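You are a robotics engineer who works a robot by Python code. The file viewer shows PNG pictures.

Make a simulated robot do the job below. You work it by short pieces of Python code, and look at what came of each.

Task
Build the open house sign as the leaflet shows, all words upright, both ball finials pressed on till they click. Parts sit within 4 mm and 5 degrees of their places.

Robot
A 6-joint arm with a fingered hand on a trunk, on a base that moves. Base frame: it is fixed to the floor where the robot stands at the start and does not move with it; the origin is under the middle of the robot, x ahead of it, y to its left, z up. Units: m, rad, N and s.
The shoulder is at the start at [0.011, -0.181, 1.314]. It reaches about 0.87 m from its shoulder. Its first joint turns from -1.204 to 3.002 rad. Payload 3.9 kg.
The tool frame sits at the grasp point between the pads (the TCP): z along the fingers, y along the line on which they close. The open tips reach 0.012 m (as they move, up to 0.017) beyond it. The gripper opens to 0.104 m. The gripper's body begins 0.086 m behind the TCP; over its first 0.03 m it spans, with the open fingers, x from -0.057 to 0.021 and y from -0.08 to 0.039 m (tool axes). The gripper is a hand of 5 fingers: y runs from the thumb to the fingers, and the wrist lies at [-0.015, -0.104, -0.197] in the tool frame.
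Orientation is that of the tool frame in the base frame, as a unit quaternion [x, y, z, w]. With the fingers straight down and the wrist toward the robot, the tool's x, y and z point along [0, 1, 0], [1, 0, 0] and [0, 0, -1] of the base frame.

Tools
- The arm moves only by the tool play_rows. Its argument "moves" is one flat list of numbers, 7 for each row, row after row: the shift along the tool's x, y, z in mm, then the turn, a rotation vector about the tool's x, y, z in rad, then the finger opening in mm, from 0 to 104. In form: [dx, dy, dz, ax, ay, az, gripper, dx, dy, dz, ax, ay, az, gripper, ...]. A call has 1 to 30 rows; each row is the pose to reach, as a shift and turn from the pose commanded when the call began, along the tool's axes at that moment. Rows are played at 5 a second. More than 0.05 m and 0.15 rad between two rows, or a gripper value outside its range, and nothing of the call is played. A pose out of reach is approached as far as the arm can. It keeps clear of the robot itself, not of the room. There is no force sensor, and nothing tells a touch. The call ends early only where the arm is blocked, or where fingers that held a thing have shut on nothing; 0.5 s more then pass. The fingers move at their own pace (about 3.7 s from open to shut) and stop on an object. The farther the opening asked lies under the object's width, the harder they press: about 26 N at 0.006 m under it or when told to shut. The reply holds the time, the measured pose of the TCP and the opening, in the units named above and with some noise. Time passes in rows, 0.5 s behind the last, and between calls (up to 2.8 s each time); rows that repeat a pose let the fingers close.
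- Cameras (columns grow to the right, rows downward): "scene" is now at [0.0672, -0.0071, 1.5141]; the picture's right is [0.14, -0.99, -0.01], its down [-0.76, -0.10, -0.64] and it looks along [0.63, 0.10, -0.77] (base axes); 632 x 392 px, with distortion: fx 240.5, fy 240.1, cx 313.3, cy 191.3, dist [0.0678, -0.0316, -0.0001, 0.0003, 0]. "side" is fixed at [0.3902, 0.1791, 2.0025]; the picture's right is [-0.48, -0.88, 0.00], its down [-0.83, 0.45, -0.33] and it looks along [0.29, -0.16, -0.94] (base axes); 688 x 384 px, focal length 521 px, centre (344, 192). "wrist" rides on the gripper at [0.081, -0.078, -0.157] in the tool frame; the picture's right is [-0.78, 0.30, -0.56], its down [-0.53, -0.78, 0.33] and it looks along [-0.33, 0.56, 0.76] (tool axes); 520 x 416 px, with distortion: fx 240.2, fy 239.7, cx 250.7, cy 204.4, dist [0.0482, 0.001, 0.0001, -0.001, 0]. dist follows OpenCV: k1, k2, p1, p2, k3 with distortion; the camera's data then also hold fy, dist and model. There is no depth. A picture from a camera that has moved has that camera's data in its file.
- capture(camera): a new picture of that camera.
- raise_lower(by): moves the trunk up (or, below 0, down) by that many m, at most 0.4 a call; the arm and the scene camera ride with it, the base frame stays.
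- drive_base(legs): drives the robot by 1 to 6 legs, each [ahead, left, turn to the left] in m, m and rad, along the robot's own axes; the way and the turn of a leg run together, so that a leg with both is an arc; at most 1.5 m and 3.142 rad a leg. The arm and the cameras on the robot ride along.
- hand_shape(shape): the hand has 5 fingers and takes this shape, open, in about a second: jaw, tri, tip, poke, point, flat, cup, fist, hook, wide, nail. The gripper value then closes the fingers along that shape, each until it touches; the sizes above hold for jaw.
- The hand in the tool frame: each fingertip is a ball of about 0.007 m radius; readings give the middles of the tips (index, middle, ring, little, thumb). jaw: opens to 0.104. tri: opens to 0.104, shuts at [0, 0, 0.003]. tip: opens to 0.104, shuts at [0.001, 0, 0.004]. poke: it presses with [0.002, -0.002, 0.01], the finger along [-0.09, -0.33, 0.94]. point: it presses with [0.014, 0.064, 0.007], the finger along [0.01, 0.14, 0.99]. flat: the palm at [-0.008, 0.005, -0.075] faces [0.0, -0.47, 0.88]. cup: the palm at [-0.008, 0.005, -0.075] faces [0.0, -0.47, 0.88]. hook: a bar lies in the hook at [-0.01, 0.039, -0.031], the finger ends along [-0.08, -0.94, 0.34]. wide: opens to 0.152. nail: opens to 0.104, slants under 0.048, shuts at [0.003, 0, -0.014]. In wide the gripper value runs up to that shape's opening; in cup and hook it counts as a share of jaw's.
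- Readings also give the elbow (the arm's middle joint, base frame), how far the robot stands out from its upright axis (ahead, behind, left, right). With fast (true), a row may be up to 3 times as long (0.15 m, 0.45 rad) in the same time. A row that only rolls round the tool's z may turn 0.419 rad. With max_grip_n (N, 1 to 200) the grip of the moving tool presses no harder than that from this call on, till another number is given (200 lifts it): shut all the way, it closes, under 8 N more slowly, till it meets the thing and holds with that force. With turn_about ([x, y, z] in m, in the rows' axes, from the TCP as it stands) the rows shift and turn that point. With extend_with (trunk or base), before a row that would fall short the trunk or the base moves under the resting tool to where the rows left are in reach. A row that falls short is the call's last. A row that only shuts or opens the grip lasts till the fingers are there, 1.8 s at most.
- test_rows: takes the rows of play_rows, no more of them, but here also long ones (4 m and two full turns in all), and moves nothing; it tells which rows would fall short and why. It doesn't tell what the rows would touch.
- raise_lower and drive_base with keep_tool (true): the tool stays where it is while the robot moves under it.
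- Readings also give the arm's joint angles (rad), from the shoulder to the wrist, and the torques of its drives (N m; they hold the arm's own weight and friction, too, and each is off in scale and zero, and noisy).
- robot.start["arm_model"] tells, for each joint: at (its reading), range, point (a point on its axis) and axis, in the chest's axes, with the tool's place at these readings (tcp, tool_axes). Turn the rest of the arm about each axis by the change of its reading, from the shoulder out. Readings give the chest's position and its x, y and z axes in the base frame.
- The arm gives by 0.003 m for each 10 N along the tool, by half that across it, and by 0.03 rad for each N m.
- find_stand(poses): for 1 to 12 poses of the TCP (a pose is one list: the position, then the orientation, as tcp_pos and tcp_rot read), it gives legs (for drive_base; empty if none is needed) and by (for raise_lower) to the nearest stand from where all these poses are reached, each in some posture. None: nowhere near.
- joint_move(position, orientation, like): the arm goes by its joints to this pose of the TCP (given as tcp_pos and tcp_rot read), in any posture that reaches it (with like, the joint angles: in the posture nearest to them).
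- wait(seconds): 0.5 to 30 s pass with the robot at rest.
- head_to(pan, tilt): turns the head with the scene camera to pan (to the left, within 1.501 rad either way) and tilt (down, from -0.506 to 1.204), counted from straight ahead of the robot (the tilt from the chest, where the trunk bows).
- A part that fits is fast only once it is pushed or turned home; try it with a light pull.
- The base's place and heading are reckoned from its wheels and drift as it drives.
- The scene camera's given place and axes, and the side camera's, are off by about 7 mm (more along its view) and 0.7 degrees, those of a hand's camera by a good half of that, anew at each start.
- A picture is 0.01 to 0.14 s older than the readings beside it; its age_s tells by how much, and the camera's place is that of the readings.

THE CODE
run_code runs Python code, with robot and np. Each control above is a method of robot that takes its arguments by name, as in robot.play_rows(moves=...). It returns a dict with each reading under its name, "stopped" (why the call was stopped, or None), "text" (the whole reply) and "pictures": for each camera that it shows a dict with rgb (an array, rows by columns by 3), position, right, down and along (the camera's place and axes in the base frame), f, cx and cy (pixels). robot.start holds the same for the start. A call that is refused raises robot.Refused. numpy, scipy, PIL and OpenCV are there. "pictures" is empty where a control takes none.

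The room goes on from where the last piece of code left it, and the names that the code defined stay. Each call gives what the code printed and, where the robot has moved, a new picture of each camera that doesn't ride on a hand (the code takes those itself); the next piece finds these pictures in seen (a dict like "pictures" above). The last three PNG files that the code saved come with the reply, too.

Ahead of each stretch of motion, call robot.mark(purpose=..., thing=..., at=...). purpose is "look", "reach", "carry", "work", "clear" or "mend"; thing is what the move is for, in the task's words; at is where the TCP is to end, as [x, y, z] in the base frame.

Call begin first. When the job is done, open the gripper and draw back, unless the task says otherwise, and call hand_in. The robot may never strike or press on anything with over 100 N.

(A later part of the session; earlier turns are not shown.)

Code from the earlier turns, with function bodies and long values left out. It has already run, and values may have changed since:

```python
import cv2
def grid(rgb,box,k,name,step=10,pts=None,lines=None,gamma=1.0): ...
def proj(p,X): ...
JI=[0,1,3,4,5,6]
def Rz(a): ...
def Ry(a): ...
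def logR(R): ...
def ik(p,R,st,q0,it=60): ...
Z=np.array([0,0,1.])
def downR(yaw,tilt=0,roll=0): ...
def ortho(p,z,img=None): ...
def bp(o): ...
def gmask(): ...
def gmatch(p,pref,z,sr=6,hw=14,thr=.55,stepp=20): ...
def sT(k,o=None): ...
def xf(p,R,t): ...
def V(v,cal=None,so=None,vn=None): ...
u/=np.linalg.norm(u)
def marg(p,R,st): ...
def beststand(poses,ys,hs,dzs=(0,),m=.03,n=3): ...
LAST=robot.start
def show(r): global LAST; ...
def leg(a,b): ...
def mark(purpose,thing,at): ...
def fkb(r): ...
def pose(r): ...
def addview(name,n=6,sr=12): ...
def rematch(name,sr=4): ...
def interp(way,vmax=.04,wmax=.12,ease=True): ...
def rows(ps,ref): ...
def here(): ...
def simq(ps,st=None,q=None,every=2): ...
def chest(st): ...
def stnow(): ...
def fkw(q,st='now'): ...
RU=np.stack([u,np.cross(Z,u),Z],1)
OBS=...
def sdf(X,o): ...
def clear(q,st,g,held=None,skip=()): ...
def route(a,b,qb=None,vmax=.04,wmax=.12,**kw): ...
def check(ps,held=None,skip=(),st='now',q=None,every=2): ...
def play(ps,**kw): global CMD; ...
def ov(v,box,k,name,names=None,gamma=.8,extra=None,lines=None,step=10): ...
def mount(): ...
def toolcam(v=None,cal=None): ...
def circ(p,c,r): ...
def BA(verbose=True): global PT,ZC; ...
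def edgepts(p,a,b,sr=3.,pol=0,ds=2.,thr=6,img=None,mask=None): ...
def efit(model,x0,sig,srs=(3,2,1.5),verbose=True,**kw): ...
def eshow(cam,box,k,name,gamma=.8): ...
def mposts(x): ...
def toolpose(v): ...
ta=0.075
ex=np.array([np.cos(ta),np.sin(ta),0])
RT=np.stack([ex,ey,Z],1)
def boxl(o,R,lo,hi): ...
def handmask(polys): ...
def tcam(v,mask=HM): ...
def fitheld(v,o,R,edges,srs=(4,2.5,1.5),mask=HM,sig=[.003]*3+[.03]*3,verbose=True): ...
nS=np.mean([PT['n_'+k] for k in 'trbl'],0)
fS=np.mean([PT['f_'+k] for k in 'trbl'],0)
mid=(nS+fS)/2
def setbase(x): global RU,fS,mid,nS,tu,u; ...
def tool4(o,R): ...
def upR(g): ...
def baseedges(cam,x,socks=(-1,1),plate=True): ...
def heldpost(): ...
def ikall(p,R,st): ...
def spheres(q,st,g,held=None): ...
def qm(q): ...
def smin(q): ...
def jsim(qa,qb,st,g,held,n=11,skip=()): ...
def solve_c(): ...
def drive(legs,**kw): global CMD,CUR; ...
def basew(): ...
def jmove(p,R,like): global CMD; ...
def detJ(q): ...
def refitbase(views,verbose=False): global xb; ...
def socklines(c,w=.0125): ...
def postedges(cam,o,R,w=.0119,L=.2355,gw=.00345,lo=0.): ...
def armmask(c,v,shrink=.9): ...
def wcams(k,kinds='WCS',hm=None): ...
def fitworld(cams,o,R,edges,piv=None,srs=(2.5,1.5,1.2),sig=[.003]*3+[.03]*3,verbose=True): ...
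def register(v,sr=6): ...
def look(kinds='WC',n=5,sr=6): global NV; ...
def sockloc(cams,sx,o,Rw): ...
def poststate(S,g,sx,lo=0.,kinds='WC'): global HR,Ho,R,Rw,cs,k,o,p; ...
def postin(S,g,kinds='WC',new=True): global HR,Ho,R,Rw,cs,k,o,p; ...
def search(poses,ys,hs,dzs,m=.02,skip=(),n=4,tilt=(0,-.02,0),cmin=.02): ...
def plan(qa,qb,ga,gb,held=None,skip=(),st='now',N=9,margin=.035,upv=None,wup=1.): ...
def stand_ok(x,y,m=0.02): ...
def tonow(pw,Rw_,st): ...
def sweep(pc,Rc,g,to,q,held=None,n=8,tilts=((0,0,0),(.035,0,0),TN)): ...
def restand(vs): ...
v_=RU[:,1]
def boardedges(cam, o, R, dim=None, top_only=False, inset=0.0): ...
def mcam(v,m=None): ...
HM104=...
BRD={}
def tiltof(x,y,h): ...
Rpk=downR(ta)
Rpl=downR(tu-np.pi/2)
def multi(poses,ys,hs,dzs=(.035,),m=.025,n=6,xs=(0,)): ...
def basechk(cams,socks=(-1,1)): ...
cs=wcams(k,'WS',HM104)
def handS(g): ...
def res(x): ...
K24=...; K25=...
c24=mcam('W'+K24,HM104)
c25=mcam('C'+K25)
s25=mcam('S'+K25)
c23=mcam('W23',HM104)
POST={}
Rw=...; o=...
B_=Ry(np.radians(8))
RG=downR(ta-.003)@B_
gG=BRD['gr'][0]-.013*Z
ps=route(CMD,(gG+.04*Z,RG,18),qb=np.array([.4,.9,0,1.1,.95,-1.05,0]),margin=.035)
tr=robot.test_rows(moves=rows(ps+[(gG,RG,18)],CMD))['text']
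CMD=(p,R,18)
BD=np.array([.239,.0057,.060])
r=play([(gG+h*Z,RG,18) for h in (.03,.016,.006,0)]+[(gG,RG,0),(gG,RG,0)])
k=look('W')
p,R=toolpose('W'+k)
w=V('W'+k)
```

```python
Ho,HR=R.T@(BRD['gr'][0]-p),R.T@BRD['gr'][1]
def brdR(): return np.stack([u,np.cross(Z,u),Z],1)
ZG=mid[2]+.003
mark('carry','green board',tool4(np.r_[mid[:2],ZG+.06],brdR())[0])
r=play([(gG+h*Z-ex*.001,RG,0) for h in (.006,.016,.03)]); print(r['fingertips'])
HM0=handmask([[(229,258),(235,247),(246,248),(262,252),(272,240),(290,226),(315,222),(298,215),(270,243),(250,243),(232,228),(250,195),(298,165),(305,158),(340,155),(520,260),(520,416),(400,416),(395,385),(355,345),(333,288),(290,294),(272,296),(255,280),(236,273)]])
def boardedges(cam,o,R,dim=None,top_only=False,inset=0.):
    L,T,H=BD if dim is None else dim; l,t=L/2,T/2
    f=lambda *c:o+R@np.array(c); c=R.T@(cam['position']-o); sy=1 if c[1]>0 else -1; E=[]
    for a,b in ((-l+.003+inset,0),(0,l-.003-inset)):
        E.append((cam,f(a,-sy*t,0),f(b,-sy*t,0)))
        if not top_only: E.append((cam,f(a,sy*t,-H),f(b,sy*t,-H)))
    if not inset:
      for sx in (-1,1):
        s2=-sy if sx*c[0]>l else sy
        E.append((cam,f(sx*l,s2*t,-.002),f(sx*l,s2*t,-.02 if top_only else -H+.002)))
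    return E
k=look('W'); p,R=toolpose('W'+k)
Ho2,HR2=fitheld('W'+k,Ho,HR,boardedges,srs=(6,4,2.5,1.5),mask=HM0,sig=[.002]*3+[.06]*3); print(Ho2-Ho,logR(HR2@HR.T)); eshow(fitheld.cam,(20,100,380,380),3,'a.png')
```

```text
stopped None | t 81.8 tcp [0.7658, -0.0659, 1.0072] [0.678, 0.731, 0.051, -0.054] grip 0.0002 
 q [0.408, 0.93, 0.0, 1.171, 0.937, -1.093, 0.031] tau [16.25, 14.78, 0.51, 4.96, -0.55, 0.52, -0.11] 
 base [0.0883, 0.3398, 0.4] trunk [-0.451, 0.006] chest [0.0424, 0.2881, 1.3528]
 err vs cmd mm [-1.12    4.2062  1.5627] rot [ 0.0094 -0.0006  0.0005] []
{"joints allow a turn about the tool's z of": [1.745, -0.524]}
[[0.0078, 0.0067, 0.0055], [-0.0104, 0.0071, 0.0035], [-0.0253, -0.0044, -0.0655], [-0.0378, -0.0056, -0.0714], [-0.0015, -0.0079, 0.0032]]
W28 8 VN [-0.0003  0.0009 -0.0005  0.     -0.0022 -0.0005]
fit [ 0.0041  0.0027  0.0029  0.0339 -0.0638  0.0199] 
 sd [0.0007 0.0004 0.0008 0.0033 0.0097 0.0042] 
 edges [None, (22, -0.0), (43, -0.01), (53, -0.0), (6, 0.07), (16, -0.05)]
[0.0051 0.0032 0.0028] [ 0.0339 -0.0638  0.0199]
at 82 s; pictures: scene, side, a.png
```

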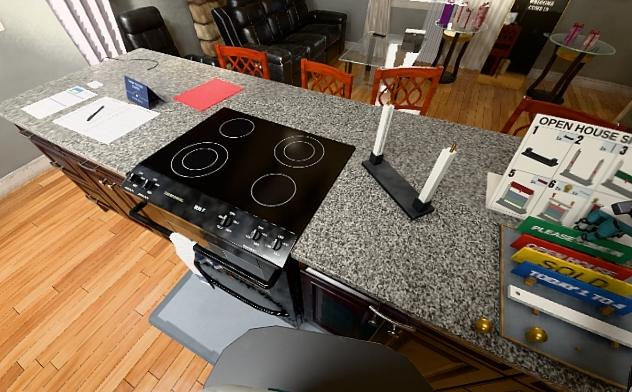

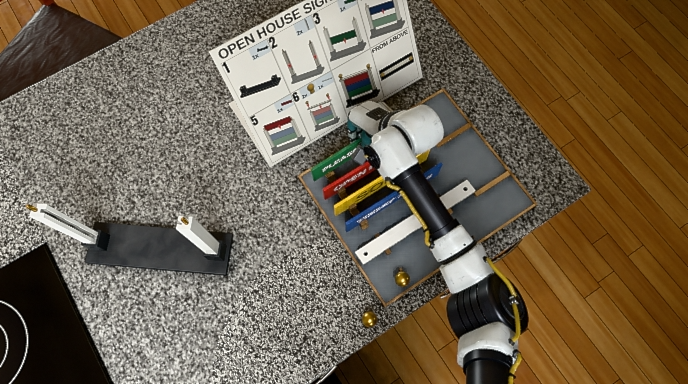

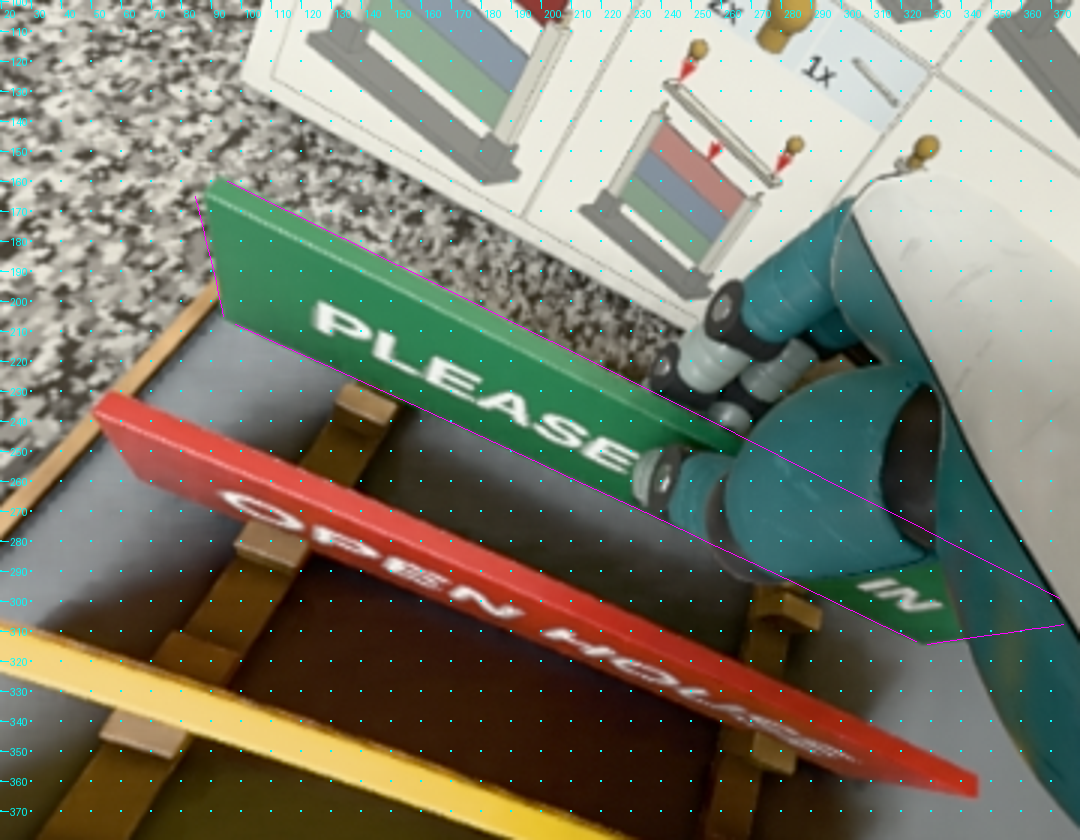

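```python
def heldboard(): return np.array([np.r_[Ho+HR@np.array([a,0,b]),.012] for a in np.linspace(-.11,.11,9) for b in (-.01,-.05)])
OBS.pop('gr',None); ZP=mid[2]+.1905
CMD=(p,R,0)
ps=route(CMD,(*tool4(np.r_[mid[:2],ZP+.06+.036],brdR()),0),qb=np.array([1.25,-.2,0,.8,-.6,-1.62,1.05]),held=heldboard(),margin=.04,upv=HR[:,2],wup=1.5)
qe=check(ps,held=heldboard()); tr=robot.test_rows(moves=rows(ps,CMD))['text']; print(tr,len(ps))
```

```text
0 [ 0.777 -0.05   1.011] [ 0.42  0.91  1.2   0.9  -1.1   0.07] err 0.0000 clear 0.033 red 16
2 [0.808 0.008 1.033] [ 0.58  0.74  1.19  0.63 -1.2   0.19] err 0.0000 clear 0.050 leaf 32
4 [0.834 0.073 1.064] [ 0.75  0.56  1.15  0.35 -1.29  0.31] err 0.0000 clear 0.039 leaf 28
6 [0.849 0.139 1.1  ] [ 0.89  0.39  1.09  0.1  -1.36  0.45] err 0.0000 clear 0.050 leaf 24
8 [0.854 0.205 1.139] [ 1.01  0.24  1.01 -0.13 -1.43  0.59] err 0.0000 clear 0.074 postN 38
10 [0.847 0.272 1.177] [ 1.12  0.09  0.92 -0.32 -1.48  0.74] err 0.0000 clear 0.064 postN 10
12 [0.829 0.337 1.212] [ 1.21 -0.05  0.82 -0.48 -1.55  0.89] err 0.0000 clear 0.048 postN 18
14 [0.803 0.395 1.241] [ 1.29 -0.17  0.73 -0.59 -1.61  1.03] err 0.0000 clear -0.001 postN 16
15 [0.797 0.407 1.247] [ 1.3  -0.2   0.71 -0.61 -1.62  1.06] err 0.0000 clear 0.004 postF 32
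every row is in reach
fingertips at the last pose, as now bent (base frame): [[0.806, 0.408, 1.239], [0.795, 0.392, 1.238], [0.772, 0.38, 1.304], [0.764, 0.37, 1.308], [0.788, 0.409, 1.24]] 16
at 82 s; pictures: scene, side
```

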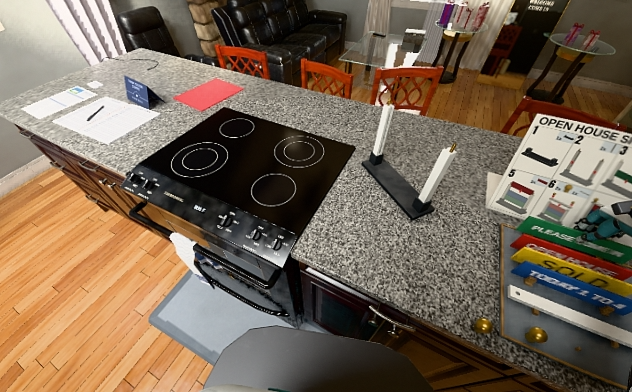

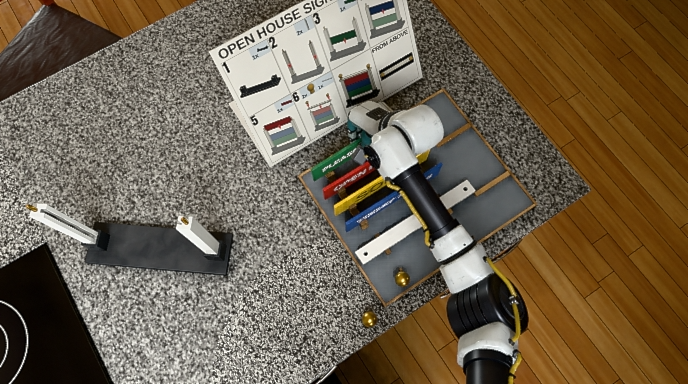

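```python
for nm,S_,sg in (('F',fS,1),('N',nS,-1)):
    OBS['post'+nm]=(S_+Z*(-.045+.118),RU,np.array([.012,.012,.118])); OBS['pin'+nm]=(S_+u*sg*.005+Z*.204,RU,np.array([.004,.004,.014]))
def routev(a,vias,**kw):
    """planned way to vias[0], then on through the rest, timed as one"""
    st=kw.get('st','now'); vmax=kw.pop('vmax',.04); wmax=kw.pop('wmax',.12); pre=kw.pop('pre',[])
    way=route(pre[-1] if pre else a,vias[0],vmax=.008,wmax=.03,**kw)
    return interp([a]+pre+way+vias[1:],vmax,wmax)
top=np.r_[mid[:2],ZP+.06]
ps=routev(CMD,[(*tool4(top+.045*Z-v_*.035,brdR()),0),(*tool4(top+.038*Z,brdR()),0)],qb=np.array([1.25,-.2,0,.8,-.6,-1.62,1.05]),held=heldboard(),margin=.04,upv=HR[:,2],wup=1.5,N=12)
qe=check(ps,held=heldboard(),every=1); tr=robot.test_rows(moves=rows(ps,CMD))['text']; print(tr,len(ps))
```

```text
0 [ 0.777 -0.05   1.011] [ 0.42  0.91  1.2   0.9  -1.11  0.07] err 0.0000 clear 0.034 red 16
1 [ 0.793 -0.024  1.022] [ 0.51  0.83  1.19  0.77 -1.16  0.12] err 0.0000 clear 0.048 red 16
2 [0.81  0.008 1.037] [ 0.6   0.74  1.18  0.62 -1.21  0.18] err 0.0000 clear 0.049 leaf 32
3 [0.826 0.041 1.054] [ 0.7   0.64  1.15  0.47 -1.26  0.24] err 0.0000 clear 0.041 leaf 30
4 [0.839 0.074 1.072] [ 0.78  0.55  1.12  0.33 -1.3   0.31] err 0.0000 clear 0.038 leaf 28
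5 [0.849 0.108 1.091] [ 0.86  0.47  1.08  0.2  -1.33  0.38] err 0.0000 clear 0.040 leaf 26
6 [0.857 0.141 1.111] [ 0.94  0.38  1.03  0.07 -1.36  0.45] err 0.0000 clear 0.049 leaf 24
7 [0.862 0.175 1.131] [ 1.01  0.3   0.98 -0.05 -1.38  0.52] err 0.0000 clear 0.063 leaf 22
8 [0.864 0.209 1.152] [ 1.08  0.22  0.92 -0.16 -1.4   0.6 ] err 0.0000 clear 0.082 leaf 20
9 [0.864 0.244 1.172] [ 1.14  0.15  0.85 -0.26 -1.42  0.68] err 0.0000 clear 0.092 pinN 38
10 [0.86  0.278 1.193] [ 1.21  0.08  0.78 -0.35 -1.44  0.77] err 0.0001 clear 0.092 pinN 10
11 [0.853 0.312 1.212] [ 1.27  0.01  0.7  -0.42 -1.47  0.86] err 0.0001 clear 0.081 postF 32
12 [0.843 0.345 1.231] [ 1.33 -0.06  0.62 -0.49 -1.49  0.96] err 0.0001 clear 0.057 postF 32
13 [0.83  0.378 1.25 ] [ 1.4  -0.12  0.53 -0.55 -1.52  1.05] err 0.0000 clear 0.036 pinN 16
14 [0.81  0.399 1.252] [ 1.35 -0.17  0.63 -0.59 -1.58  1.07] err 0.0000 clear 0.019 pinN 16
15 [0.797 0.407 1.249] [ 1.31 -0.2   0.71 -0.61 -1.62  1.06] err 0.0000 clear 0.014 pinN 16
every row is in reach
fingertips at the last pose, as now bent (base frame): [[0.806, 0.408, 1.241], [0.795, 0.392, 1.24], [0.772, 0.38, 1.306], [0.764, 0.37, 1.31], [0.788, 0.409, 1.242]] 16
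at 82 s; pictures: scene, side
```

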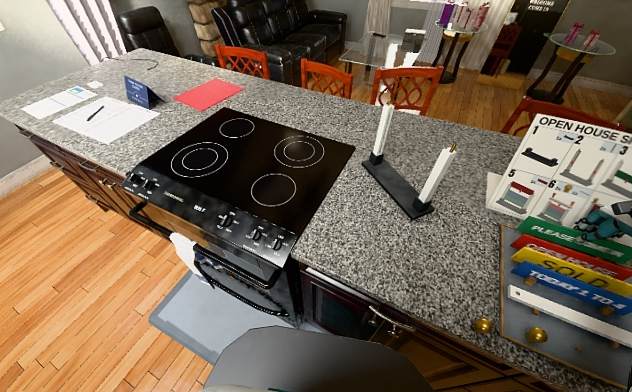

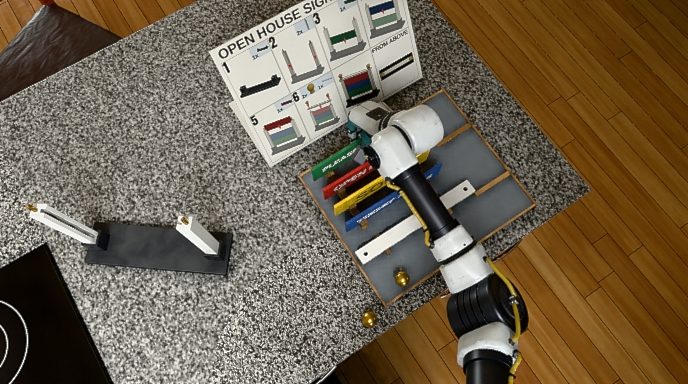

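```python
r=play(ps); print(r['fingertips'])
k=look('WCS'); p,R=toolpose('W'+k); print((p-CMD[0])@RU*1000,logR(R@CMD[1].T))
def postlines():
    return [l for nm in POST for l in boxl(*POST[nm],(.2,-.012,-.012),(.2355,.012,.012))]
L_=boxl(R@Ho+p,R@HR,(-.1195,-.003,-.06),(.1195,.003,0))+postlines()
ov('W'+k,(40,120,400,380),3,'a.png',names=[],lines=L_,step=0); ov('C'+k,(360,60,490,190),8,'b.png',names=[],lines=L_,step=0); ov('S'+k,(0,150,220,260),5,'c.png',names=[],lines=L_,step=0)
```

```text
stopped None | t 85.4 tcp [0.7934, 0.4054, 1.2375] [0.882, 0.466, 0.056, -0.029] grip 0.0002 
 q [1.318, -0.188, 0.0, 0.646, -0.606, -1.59, 1.077] tau [31.2, -1.88, 0.39, 5.6, -1.06, 0.41, -0.13] 
 base [0.0883, 0.3399, 0.4] trunk [-0.451, 0.006] chest [0.0443, 0.2944, 1.352]
 err vs cmd mm [  0.7254   1.7436 -11.4217] rot [-0.0108  0.0111 -0.0009] []
{"joints allow a turn about the tool's z of": [0.524, -2.094]}
[[0.0076, 0.0059, 0.0055], [-0.0104, 0.0066, 0.0047], [-0.0259, -0.0042, -0.0642], [-0.0378, -0.0056, -0.0714], [-0.0022, -0.0076, 0.0027]]
W29 214 VN [ 0.0007  0.0012 -0.0011  0.0007  0.0002 -0.0022]
C29 109 VN [-0.0008  0.0005 -0.0001  0.0004 -0.0001 -0.0003]
[  0.9348   1.0004 -11.3624] [-0.0136  0.0103  0.0027]
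at 85 s; pictures: scene, side, a.png, b.png, c.png
```

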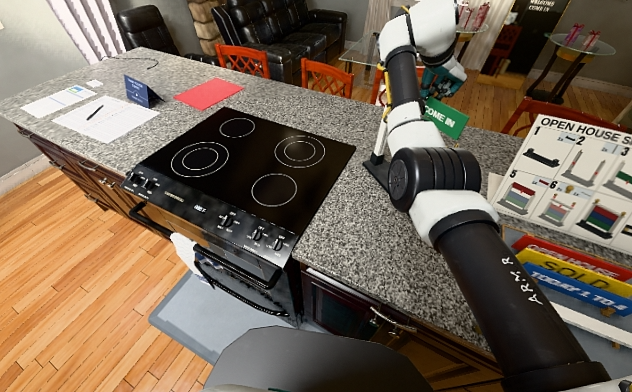

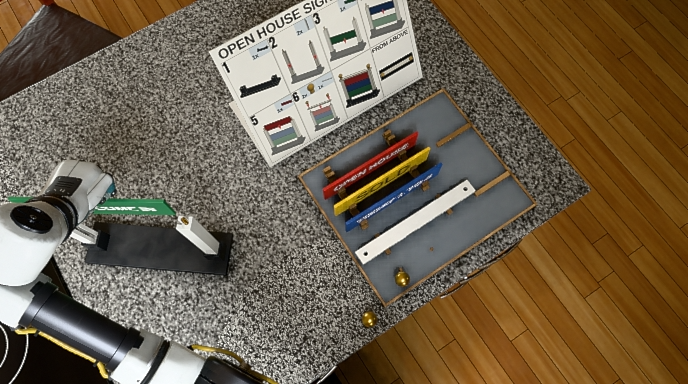

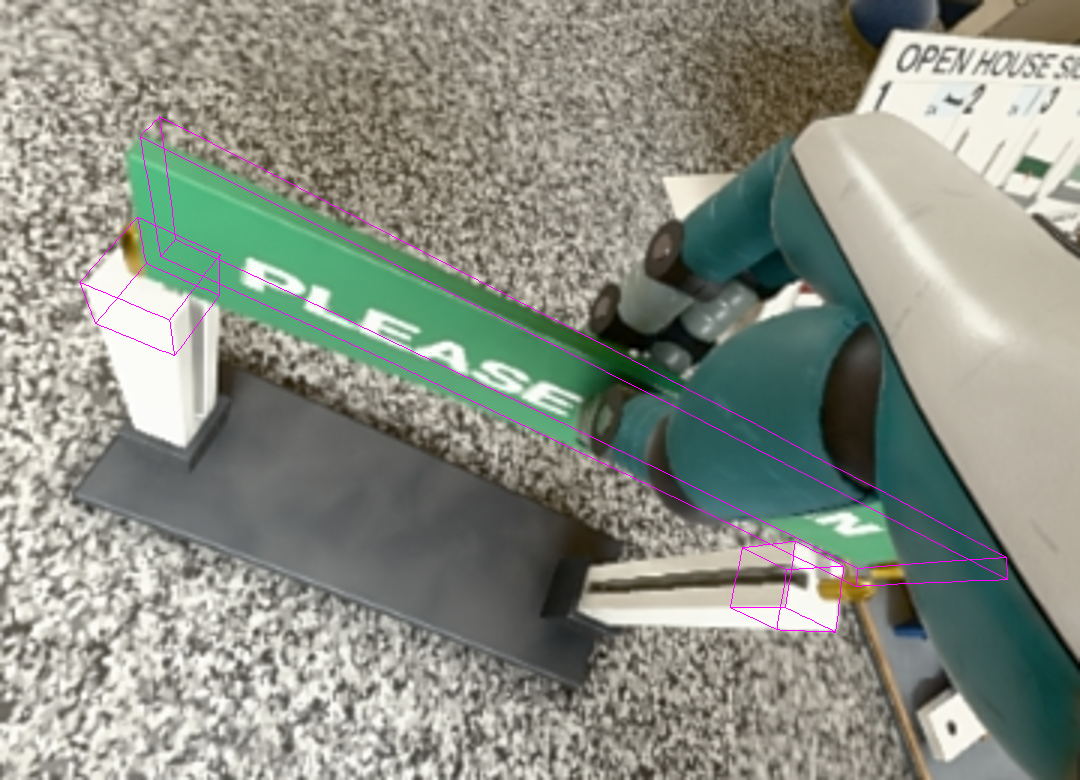

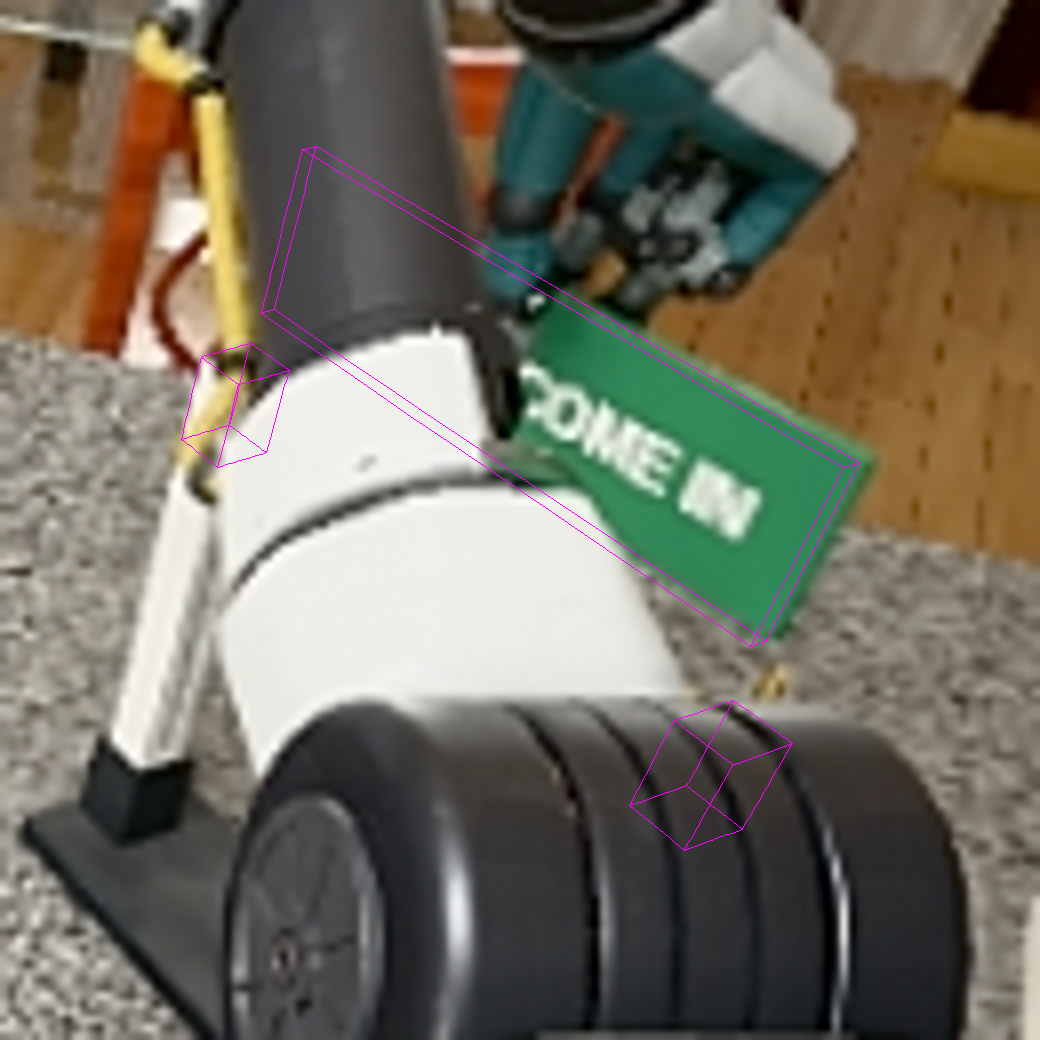

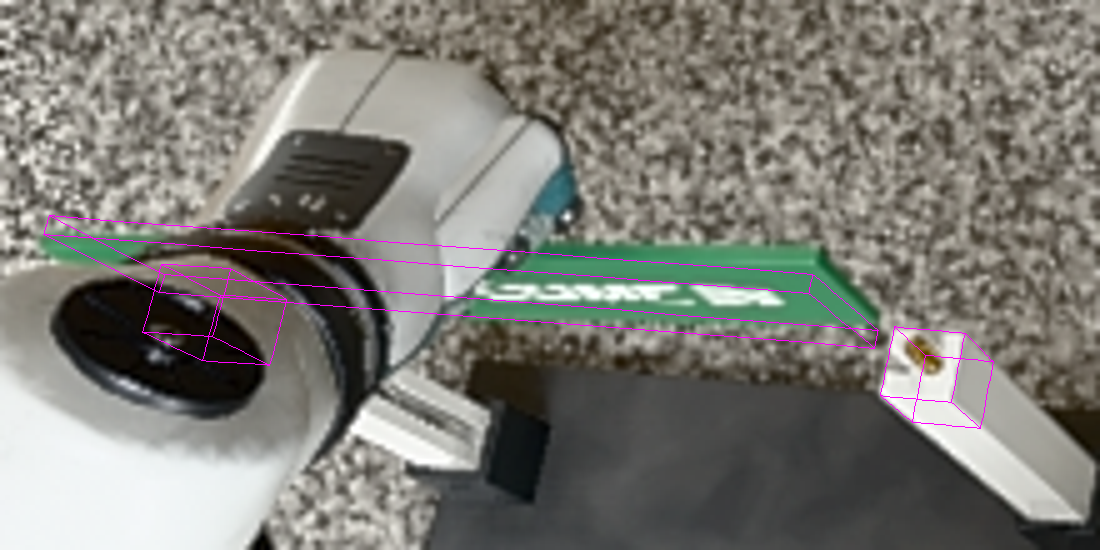

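```python
def chroma(rgb,col):
    a=rgb.astype(np.float32); R_,G_,B_=a[...,0],a[...,1],a[...,2]
    return {'gr':G_-.35*R_-.65*B_,'blue':B_-.75*G_-.25*R_,'red':R_-1.3*G_+.3*B_}[col]*2
_edgepts=edgepts
def edgepts(p,a,b,sr=3.,pol=0,**kw):
    if p.get('img') is not None: kw['img']=p['img']
    return _edgepts(p,a,b,sr,pol,**kw)
def boardfit(col,kinds='WCS',srs=(9,6,3,2),inset=0.,top_only=False,verbose=True,sig=[.004]*3+[.06]*3):
    global Ho,HR,cs,o,Rw,p,R
    p,R=toolpose('W'+k); cs=wcams(k,kinds,HM0)
    for c in cs: c['img']=chroma(c['rgb'],col)
    o,Rw=fitworld(cs,R@Ho+p,R@HR,lambda c,o,R:boardedges(c,o,R,inset=inset,top_only=top_only),piv=p,srs=srs,sig=sig,verbose=verbose)
    h2,R2=R.T@(o-p),R.T@Rw; print('in-hand change',(h2-Ho)*1000,logR(R2@HR.T)); Ho,HR=h2,R2
    print('tool err',(p-CMD[0])@RU*1000,logR(R@CMD[1].T)@RU)
    print('far corner',(o+Rw@[.1195,0,-.06]-np.r_[mid[:2],ZP])@RU*1000,'near corner',(o+Rw@[-.1195,0,-.06]-np.r_[mid[:2],ZP])@RU*1000,'rot',logR(Rw@RU.T)@RU)
boardfit('gr')
eshow(cs[0],(40,120,400,380),3,'a.png'); eshow(cs[2],(0,170,220,240),6,'b.png')
grid(cs[0]['rgb'],(270,280,360,345),12,'c.png')
```

```text
fit [ 0.0018 -0.0003 -0.0016  0.013   0.0322  0.0542] 
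 sd [0.0002 0.0001 0.0003 0.0019 0.0027 0.0012] 
 edges [None, (20, 0.06), (49, 0.03), (60, -0.03), (6, 0.08), (18, -0.12), (16, -0.04), (7, 0.04), None, None, (11, 0.15), None, (25, -0.07), (35, 0.07), (5, -0.42), (4, -0.17), (8, 0.5), None]
in-hand change [0.6067 2.3228 1.6073] [ 0.0404 -0.0072 -0.0495]
tool err [  0.9348   1.0004 -11.3624] [0.0009 0.017  0.0027]
far corner [119.7296   7.5452  22.4399] near corner [-118.8096   -6.2069   28.0012] rot [0.0344 0.0243 0.0572]
at 85 s; pictures: a.png, b.png, c.png
```

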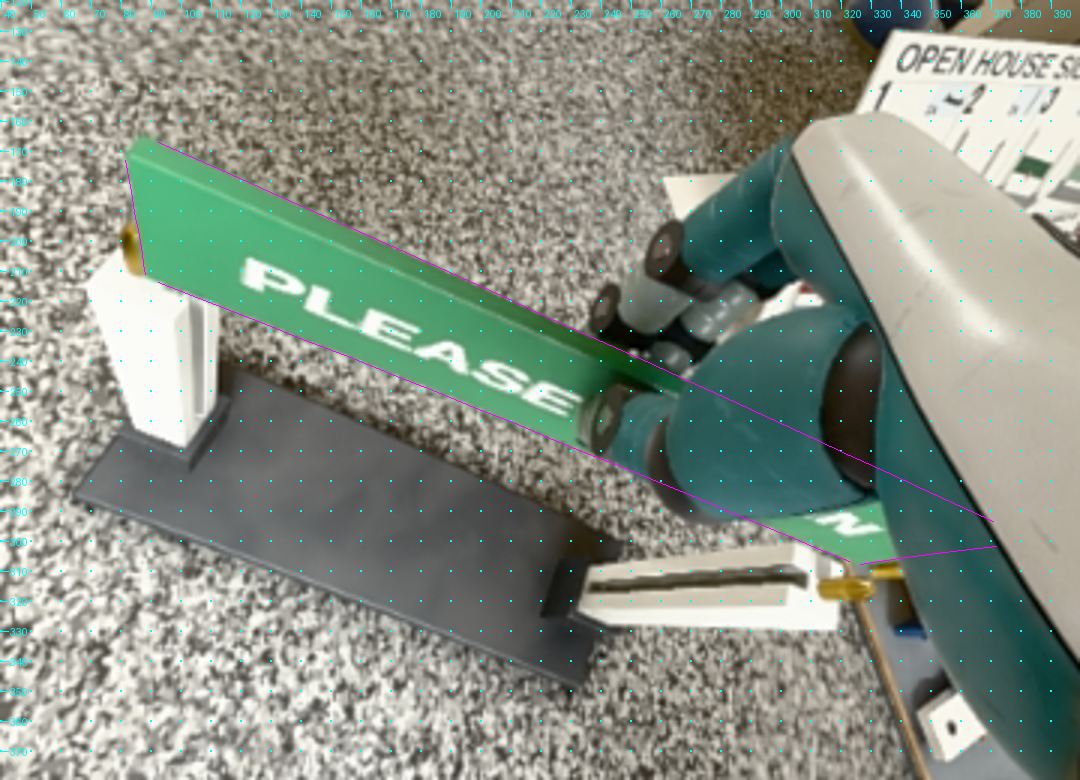

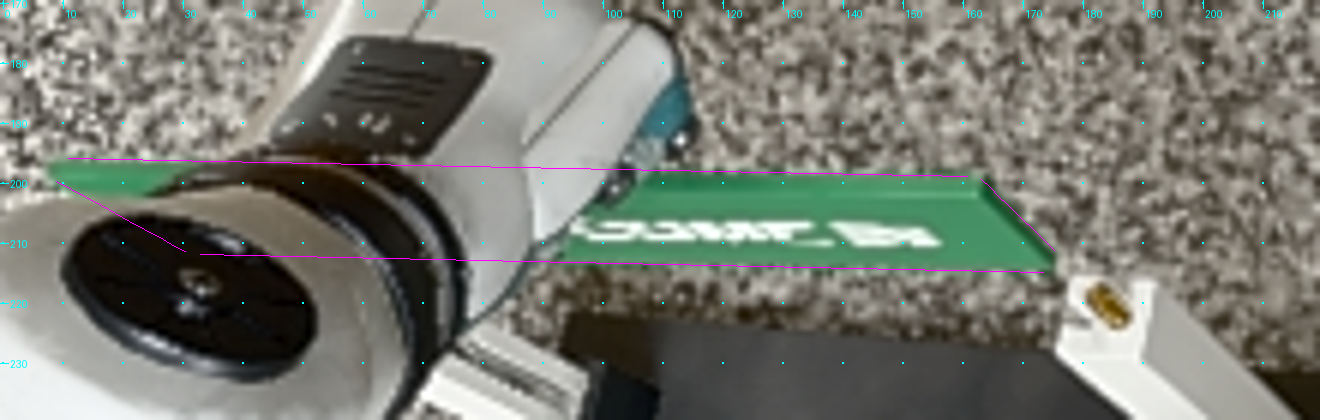

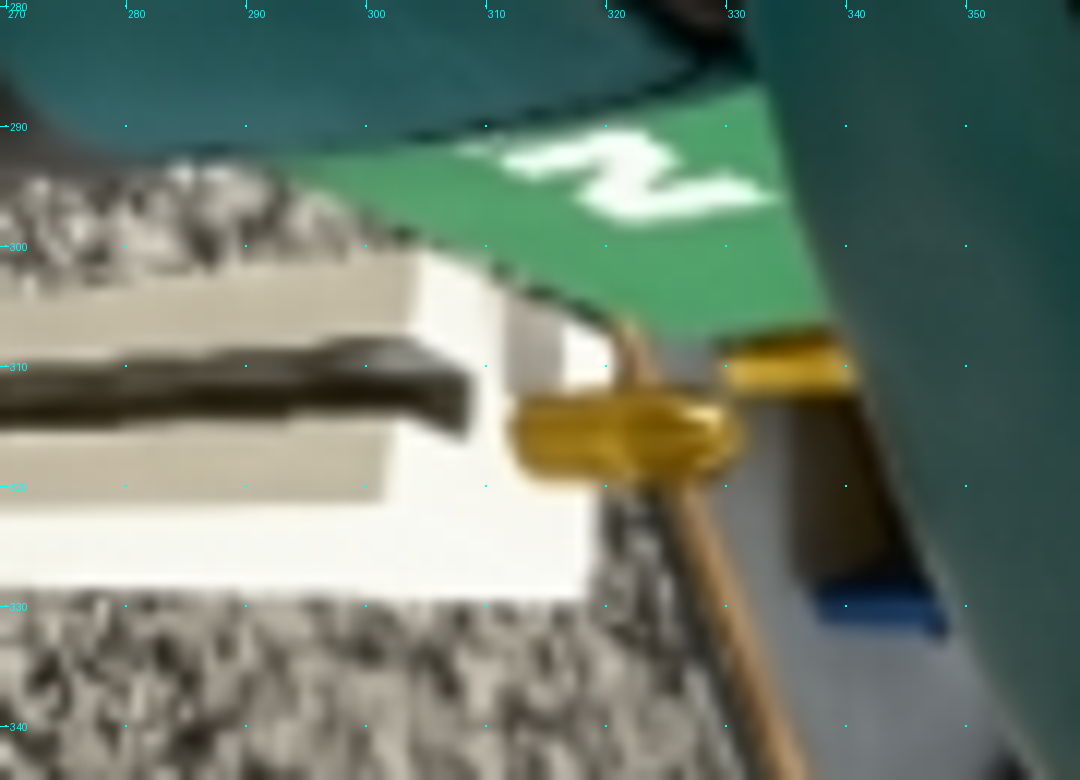

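```python
def addbox(c,o,R,lo,hi,d=2):
    c=dict(c); c['img']=None; m2=np.zeros(c['rgb'].shape[:2],np.uint8)
    P_=proj(c,np.concatenate([np.linspace(a,b,5) for a,b in boxl(o,R,lo,hi)]))
    cv2.fillConvexPoly(m2,cv2.convexHull(P_.round().astype(np.int32)),1); m2=cv2.dilate(m2,np.ones((2*d+1,2*d+1),np.uint8))>0
    c['mask']=m2 if c.get('mask') is None else c['mask']|m2; return c
def ptedges(cam,o,R,w=.0119,L=.2355):
    E=postedges(cam,o,R,lo=.052); f=lambda *c:o+R@np.array(c); c=R.T@(cam['position']-o)
    if c[0]>L+.02:
        sz=-np.sign(c[2]); E+=[(cam,f(L,w*.9,sz*w),f(L,w*.35,sz*w)),(cam,f(L,-w*.9,sz*w),f(L,-w*.35,sz*w)),(cam,f(L,w*.9,-sz*w),f(L,w*.35,-sz*w)),(cam,f(L,-w*.9,-sz*w),f(L,-w*.35,-sz*w))]
    return E
def postfit(cams,verbose=False):
    global TOPS
    TOPS={}
    for nm,S_,g in (('F',fS,-u),('N',nS,u)):
        o,Rw=fitworld(cams,*POST[nm],ptedges,piv=S_,sig=[.0003,.0003,.0003,.01,.01,.02],verbose=verbose); POST[nm]=(o,Rw); TOPS[nm]=o+Rw@[.2355,0,.008]
        print(nm,(o-S_)@RU*1000,logR(Rw@upR(g).T)@RU,'groove top',(TOPS[nm]-np.r_[mid[:2],ZP])@RU*1000)
def goalframe():
    d=TOPS['F']-TOPS['N']; m=(TOPS['F']+TOPS['N'])/2; return np.r_[m[:2],ZP],Rz(np.arctan2(d[1],d[0]))
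postfit([addbox(c,o,Rw,(-.12,-.003,-.06),(.12,.003,0)) for c in (cs[0],cs[2])],True)
gm,gR=goalframe(); CMD=(p,R,0)
r=play(interp([CMD,(*tool4(gm+Z*.078,gR),0),(*tool4(gm+Z*.066,gR),0)],vmax=.008,wmax=.035,ease=False))
k=look('WCS'); boardfit('gr',verbose=False)
def zooms():
    grid(cs[0]['rgb'],(50,160,150,250),10,'a.png',step=0); grid(cs[0]['rgb'],(280,280,360,345),12,'b.png',step=0); grid(cs[-1]['rgb'],(140,190,210,245),12,'c.png',step=0)
zooms()
```

```text
fit [-0.      0.0002 -0.      0.0049 -0.0039  0.0192] 
 sd [0.0002 0.0001 0.0003 0.0011 0.002  0.0063] 
 edges [(6, 0.03), (8, -0.02), (6, -0.11), (17, -0.02), (5, 0.07), (14, -0.03), None, (4, 0.06), (1, 0.28), (1, 0.0), None, (5, 0.03), None, (4, 0.08), None, (8, 0.09), (1, 0.12), None, None, None, None, None]
F [ -0.6704   0.7416 -44.8056] [0.0016 0.0006 0.0389] groove top [116.6151   0.0476   0.1989]
fit [-0.0001 -0.0001  0.0003 -0.0012  0.0013  0.0083] 
 sd [0.0001 0.0002 0.0002 0.0013 0.001  0.0048] 
 edges [(10, -0.02), (25, 0.07), (8, 0.01), (23, -0.01), (9, -0.05), (20, 0.07), None, (1, -0.13), (3, 0.23), (2, -0.08), (3, -0.14), (4, 0.32), (11, 0.31), (6, -0.16), (11, -0.16), (5, 0.11), (11, -0.09), (4, 0.06), (2, 0.17), (3, -0.11), (3, -0.11), (3, 0.01)]
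N [ -0.1359   0.2371 -45.3167] [-0.0007 -0.001   0.0031] groove top [-117.5029    0.4304   -0.3086]
stopped None | t 86.8 tcp [0.7917, 0.4049, 1.2218] [0.894, 0.442, 0.076, -0.019] grip 0.0002 
 q [1.248, -0.202, 0.0, 0.712, -0.665, -1.583, 1.138] tau [30.8, -1.5, 0.32, 5.53, -1.09, 0.41, -0.19] 
 base [0.0883, 0.3398, 0.4] trunk [-0.451, 0.006] chest [0.0444, 0.2943, 1.352]
 err vs cmd mm [1.3471 1.0429 3.3889] rot [ 0.005   0.0008 -0.0005] []
{"joints allow a turn about the tool's z of": [0.524, -2.269]}
W30 203 VN [-0.0004  0.0011 -0.0005 -0.0011 -0.0004  0.0008]
C30 108 VN [-0.0002  0.0005 -0.0002  0.0004 -0.0004 -0.0001]
in-hand change [-0.633  -0.6261 -1.2982] [-0.0029  0.0116 -0.0219]
tool err [0.6693 0.7238 2.6083] [ 0.0036 -0.0046  0.0017]
far corner [119.7473   4.0326  11.567 ] near corner [-119.1696   -1.1429    7.9727] rot [-0.0032 -0.0151  0.0216]
at 87 s; pictures: scene, side, a.png, b.png, c.png
```

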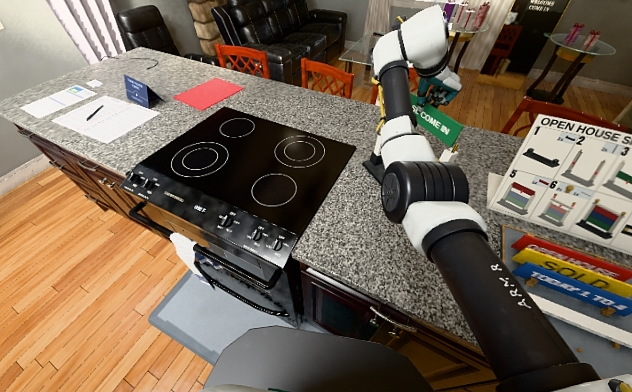

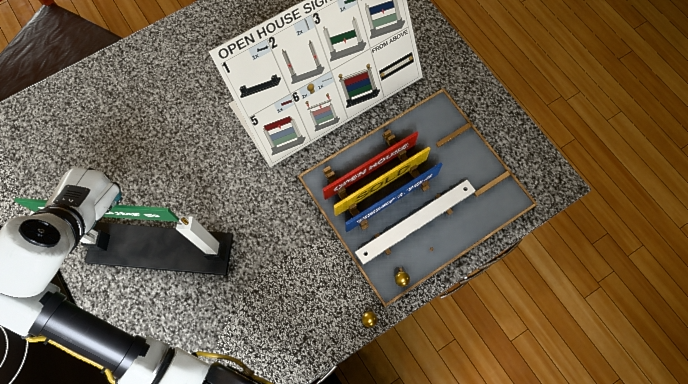

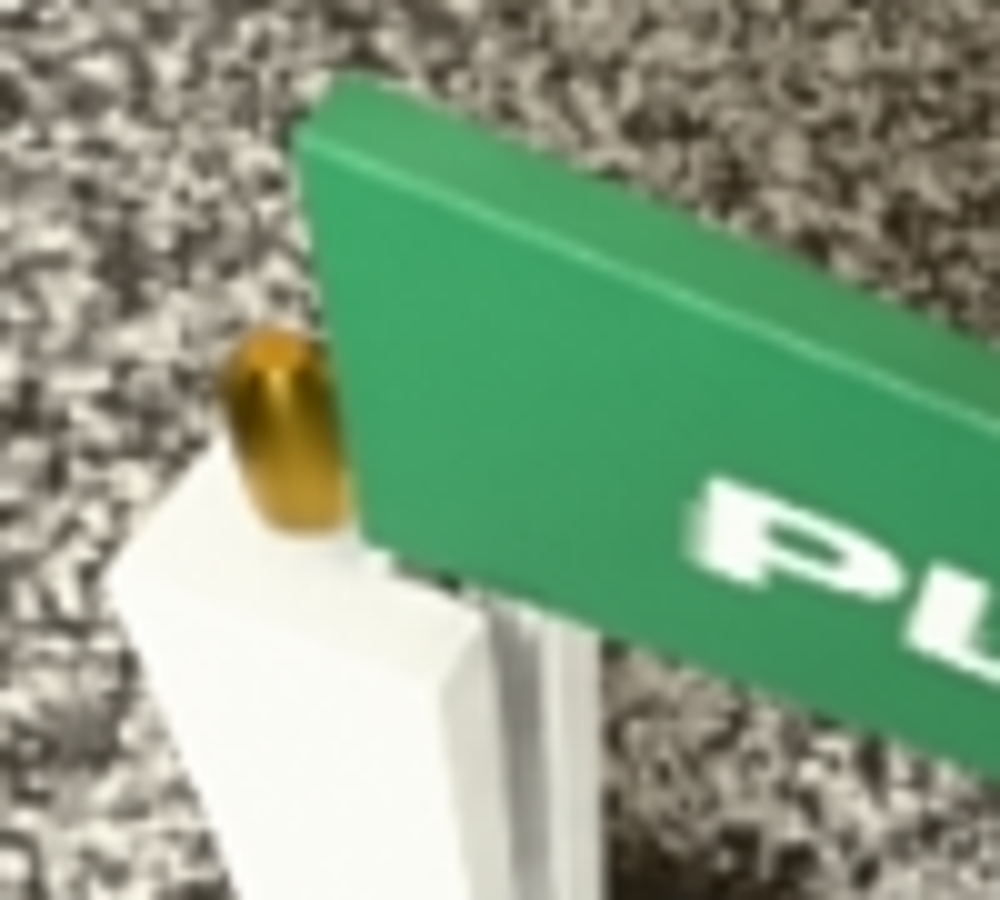

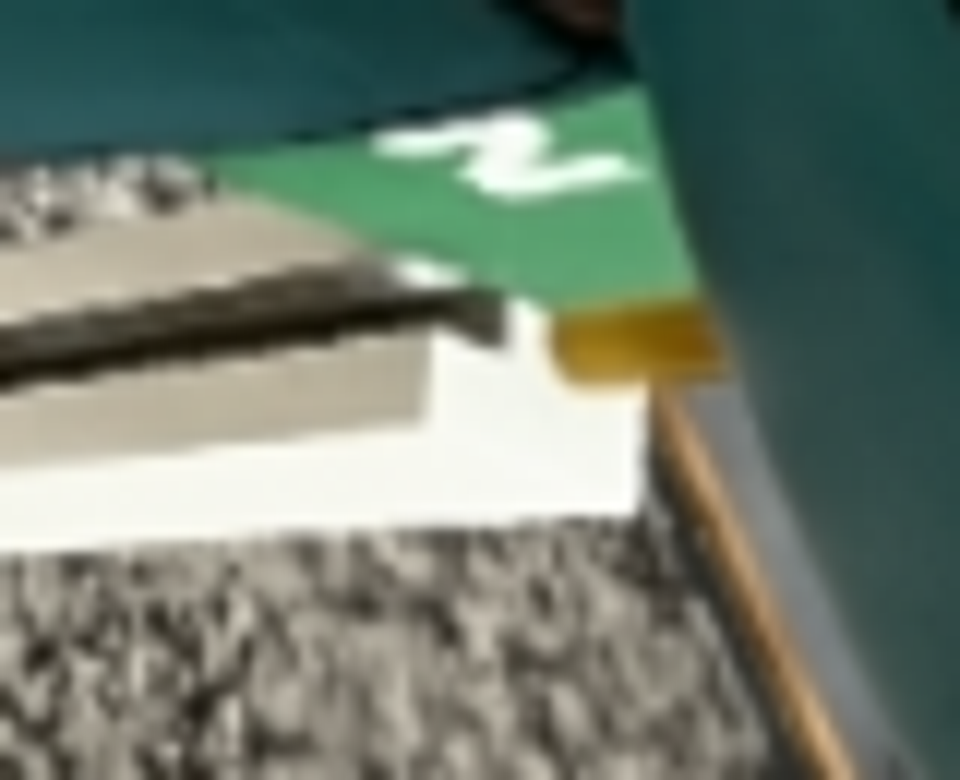

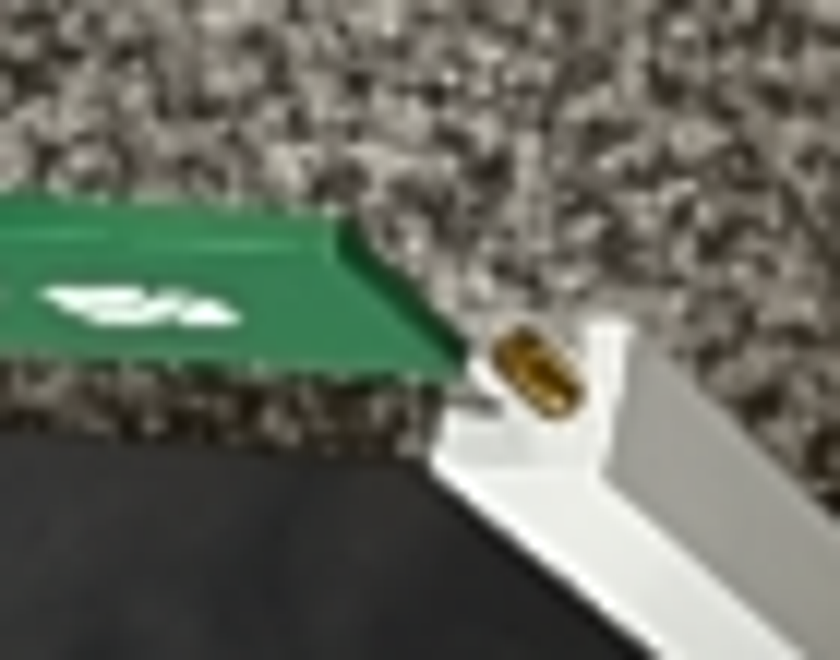

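```python
print(LAST['fingertips'])
CMD=(p,R,0)
r=play([(*tool4(gm+Z*.066,gR),0),(*tool4(gm+Z*.063,gR),0)]); print(r['fingertips'])
k=look('WCS'); boardfit('gr',verbose=True); zooms()
```

```text
[[0.0076, 0.0059, 0.0055], [-0.0104, 0.0066, 0.0047], [-0.0259, -0.0042, -0.0642], [-0.0378, -0.0056, -0.0714], [-0.0022, -0.0076, 0.0027]]
stopped None | t 87.5 tcp [0.7945, 0.4039, 1.2163] [0.899, 0.431, 0.073, -0.015] grip 0.0002 
 q [1.26, -0.202, 0.0, 0.665, -0.677, -1.576, 1.173] tau [29.82, -2.43, 0.42, 5.82, -1.25, 0.38, -0.15] 
 base [0.0883, 0.3398, 0.4] trunk [-0.451, 0.006] chest [0.0444, 0.2944, 1.352]
 err vs cmd mm [ 3.2354 -0.0979  2.0828] rot [ 0.0014 -0.0077 -0.0035] []
{"joints allow a turn about the tool's z of": [0.524, -2.269]}
[[0.0076, 0.0059, 0.0055], [-0.0104, 0.0066, 0.0047], [-0.0259, -0.0042, -0.0642], [-0.0378, -0.0056, -0.0714], [-0.0022, -0.0076, 0.0027]]
W31 204 VN [-0.0004  0.002  -0.0001  0.0008  0.0002  0.0005]
C31 109 VN [-0.0005  0.0004 -0.0001  0.0003 -0.0003 -0.0002]
fit [ 0.0003  0.0002 -0.0002 -0.001   0.0025 -0.0012] 
 sd [0.0002 0.0001 0.0003 0.0018 0.0023 0.0011] 
 edges [None, (17, 0.22), (48, 0.01), (60, -0.0), (5, 0.48), (19, -0.08), (14, -0.13), (10, 0.03), None, None, (10, 0.31), None, (23, 0.01), (34, -0.2), (10, -0.25), (1, -0.48), (7, 0.51), (5, -0.03)]
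in-hand change [0.3055 0.0824 0.2706] [ 0.0011 -0.0023  0.0013]
tool err [ 0.3863 -0.557   2.1048] [-0.0044 -0.0044 -0.0024]
far corner [119.8435  -1.1629   5.1373] near corner [-119.1527    0.0817    4.6057] rot [-0.0029 -0.0022 -0.0052]
at 87 s; pictures: scene, side, a.png, b.png, c.png
```

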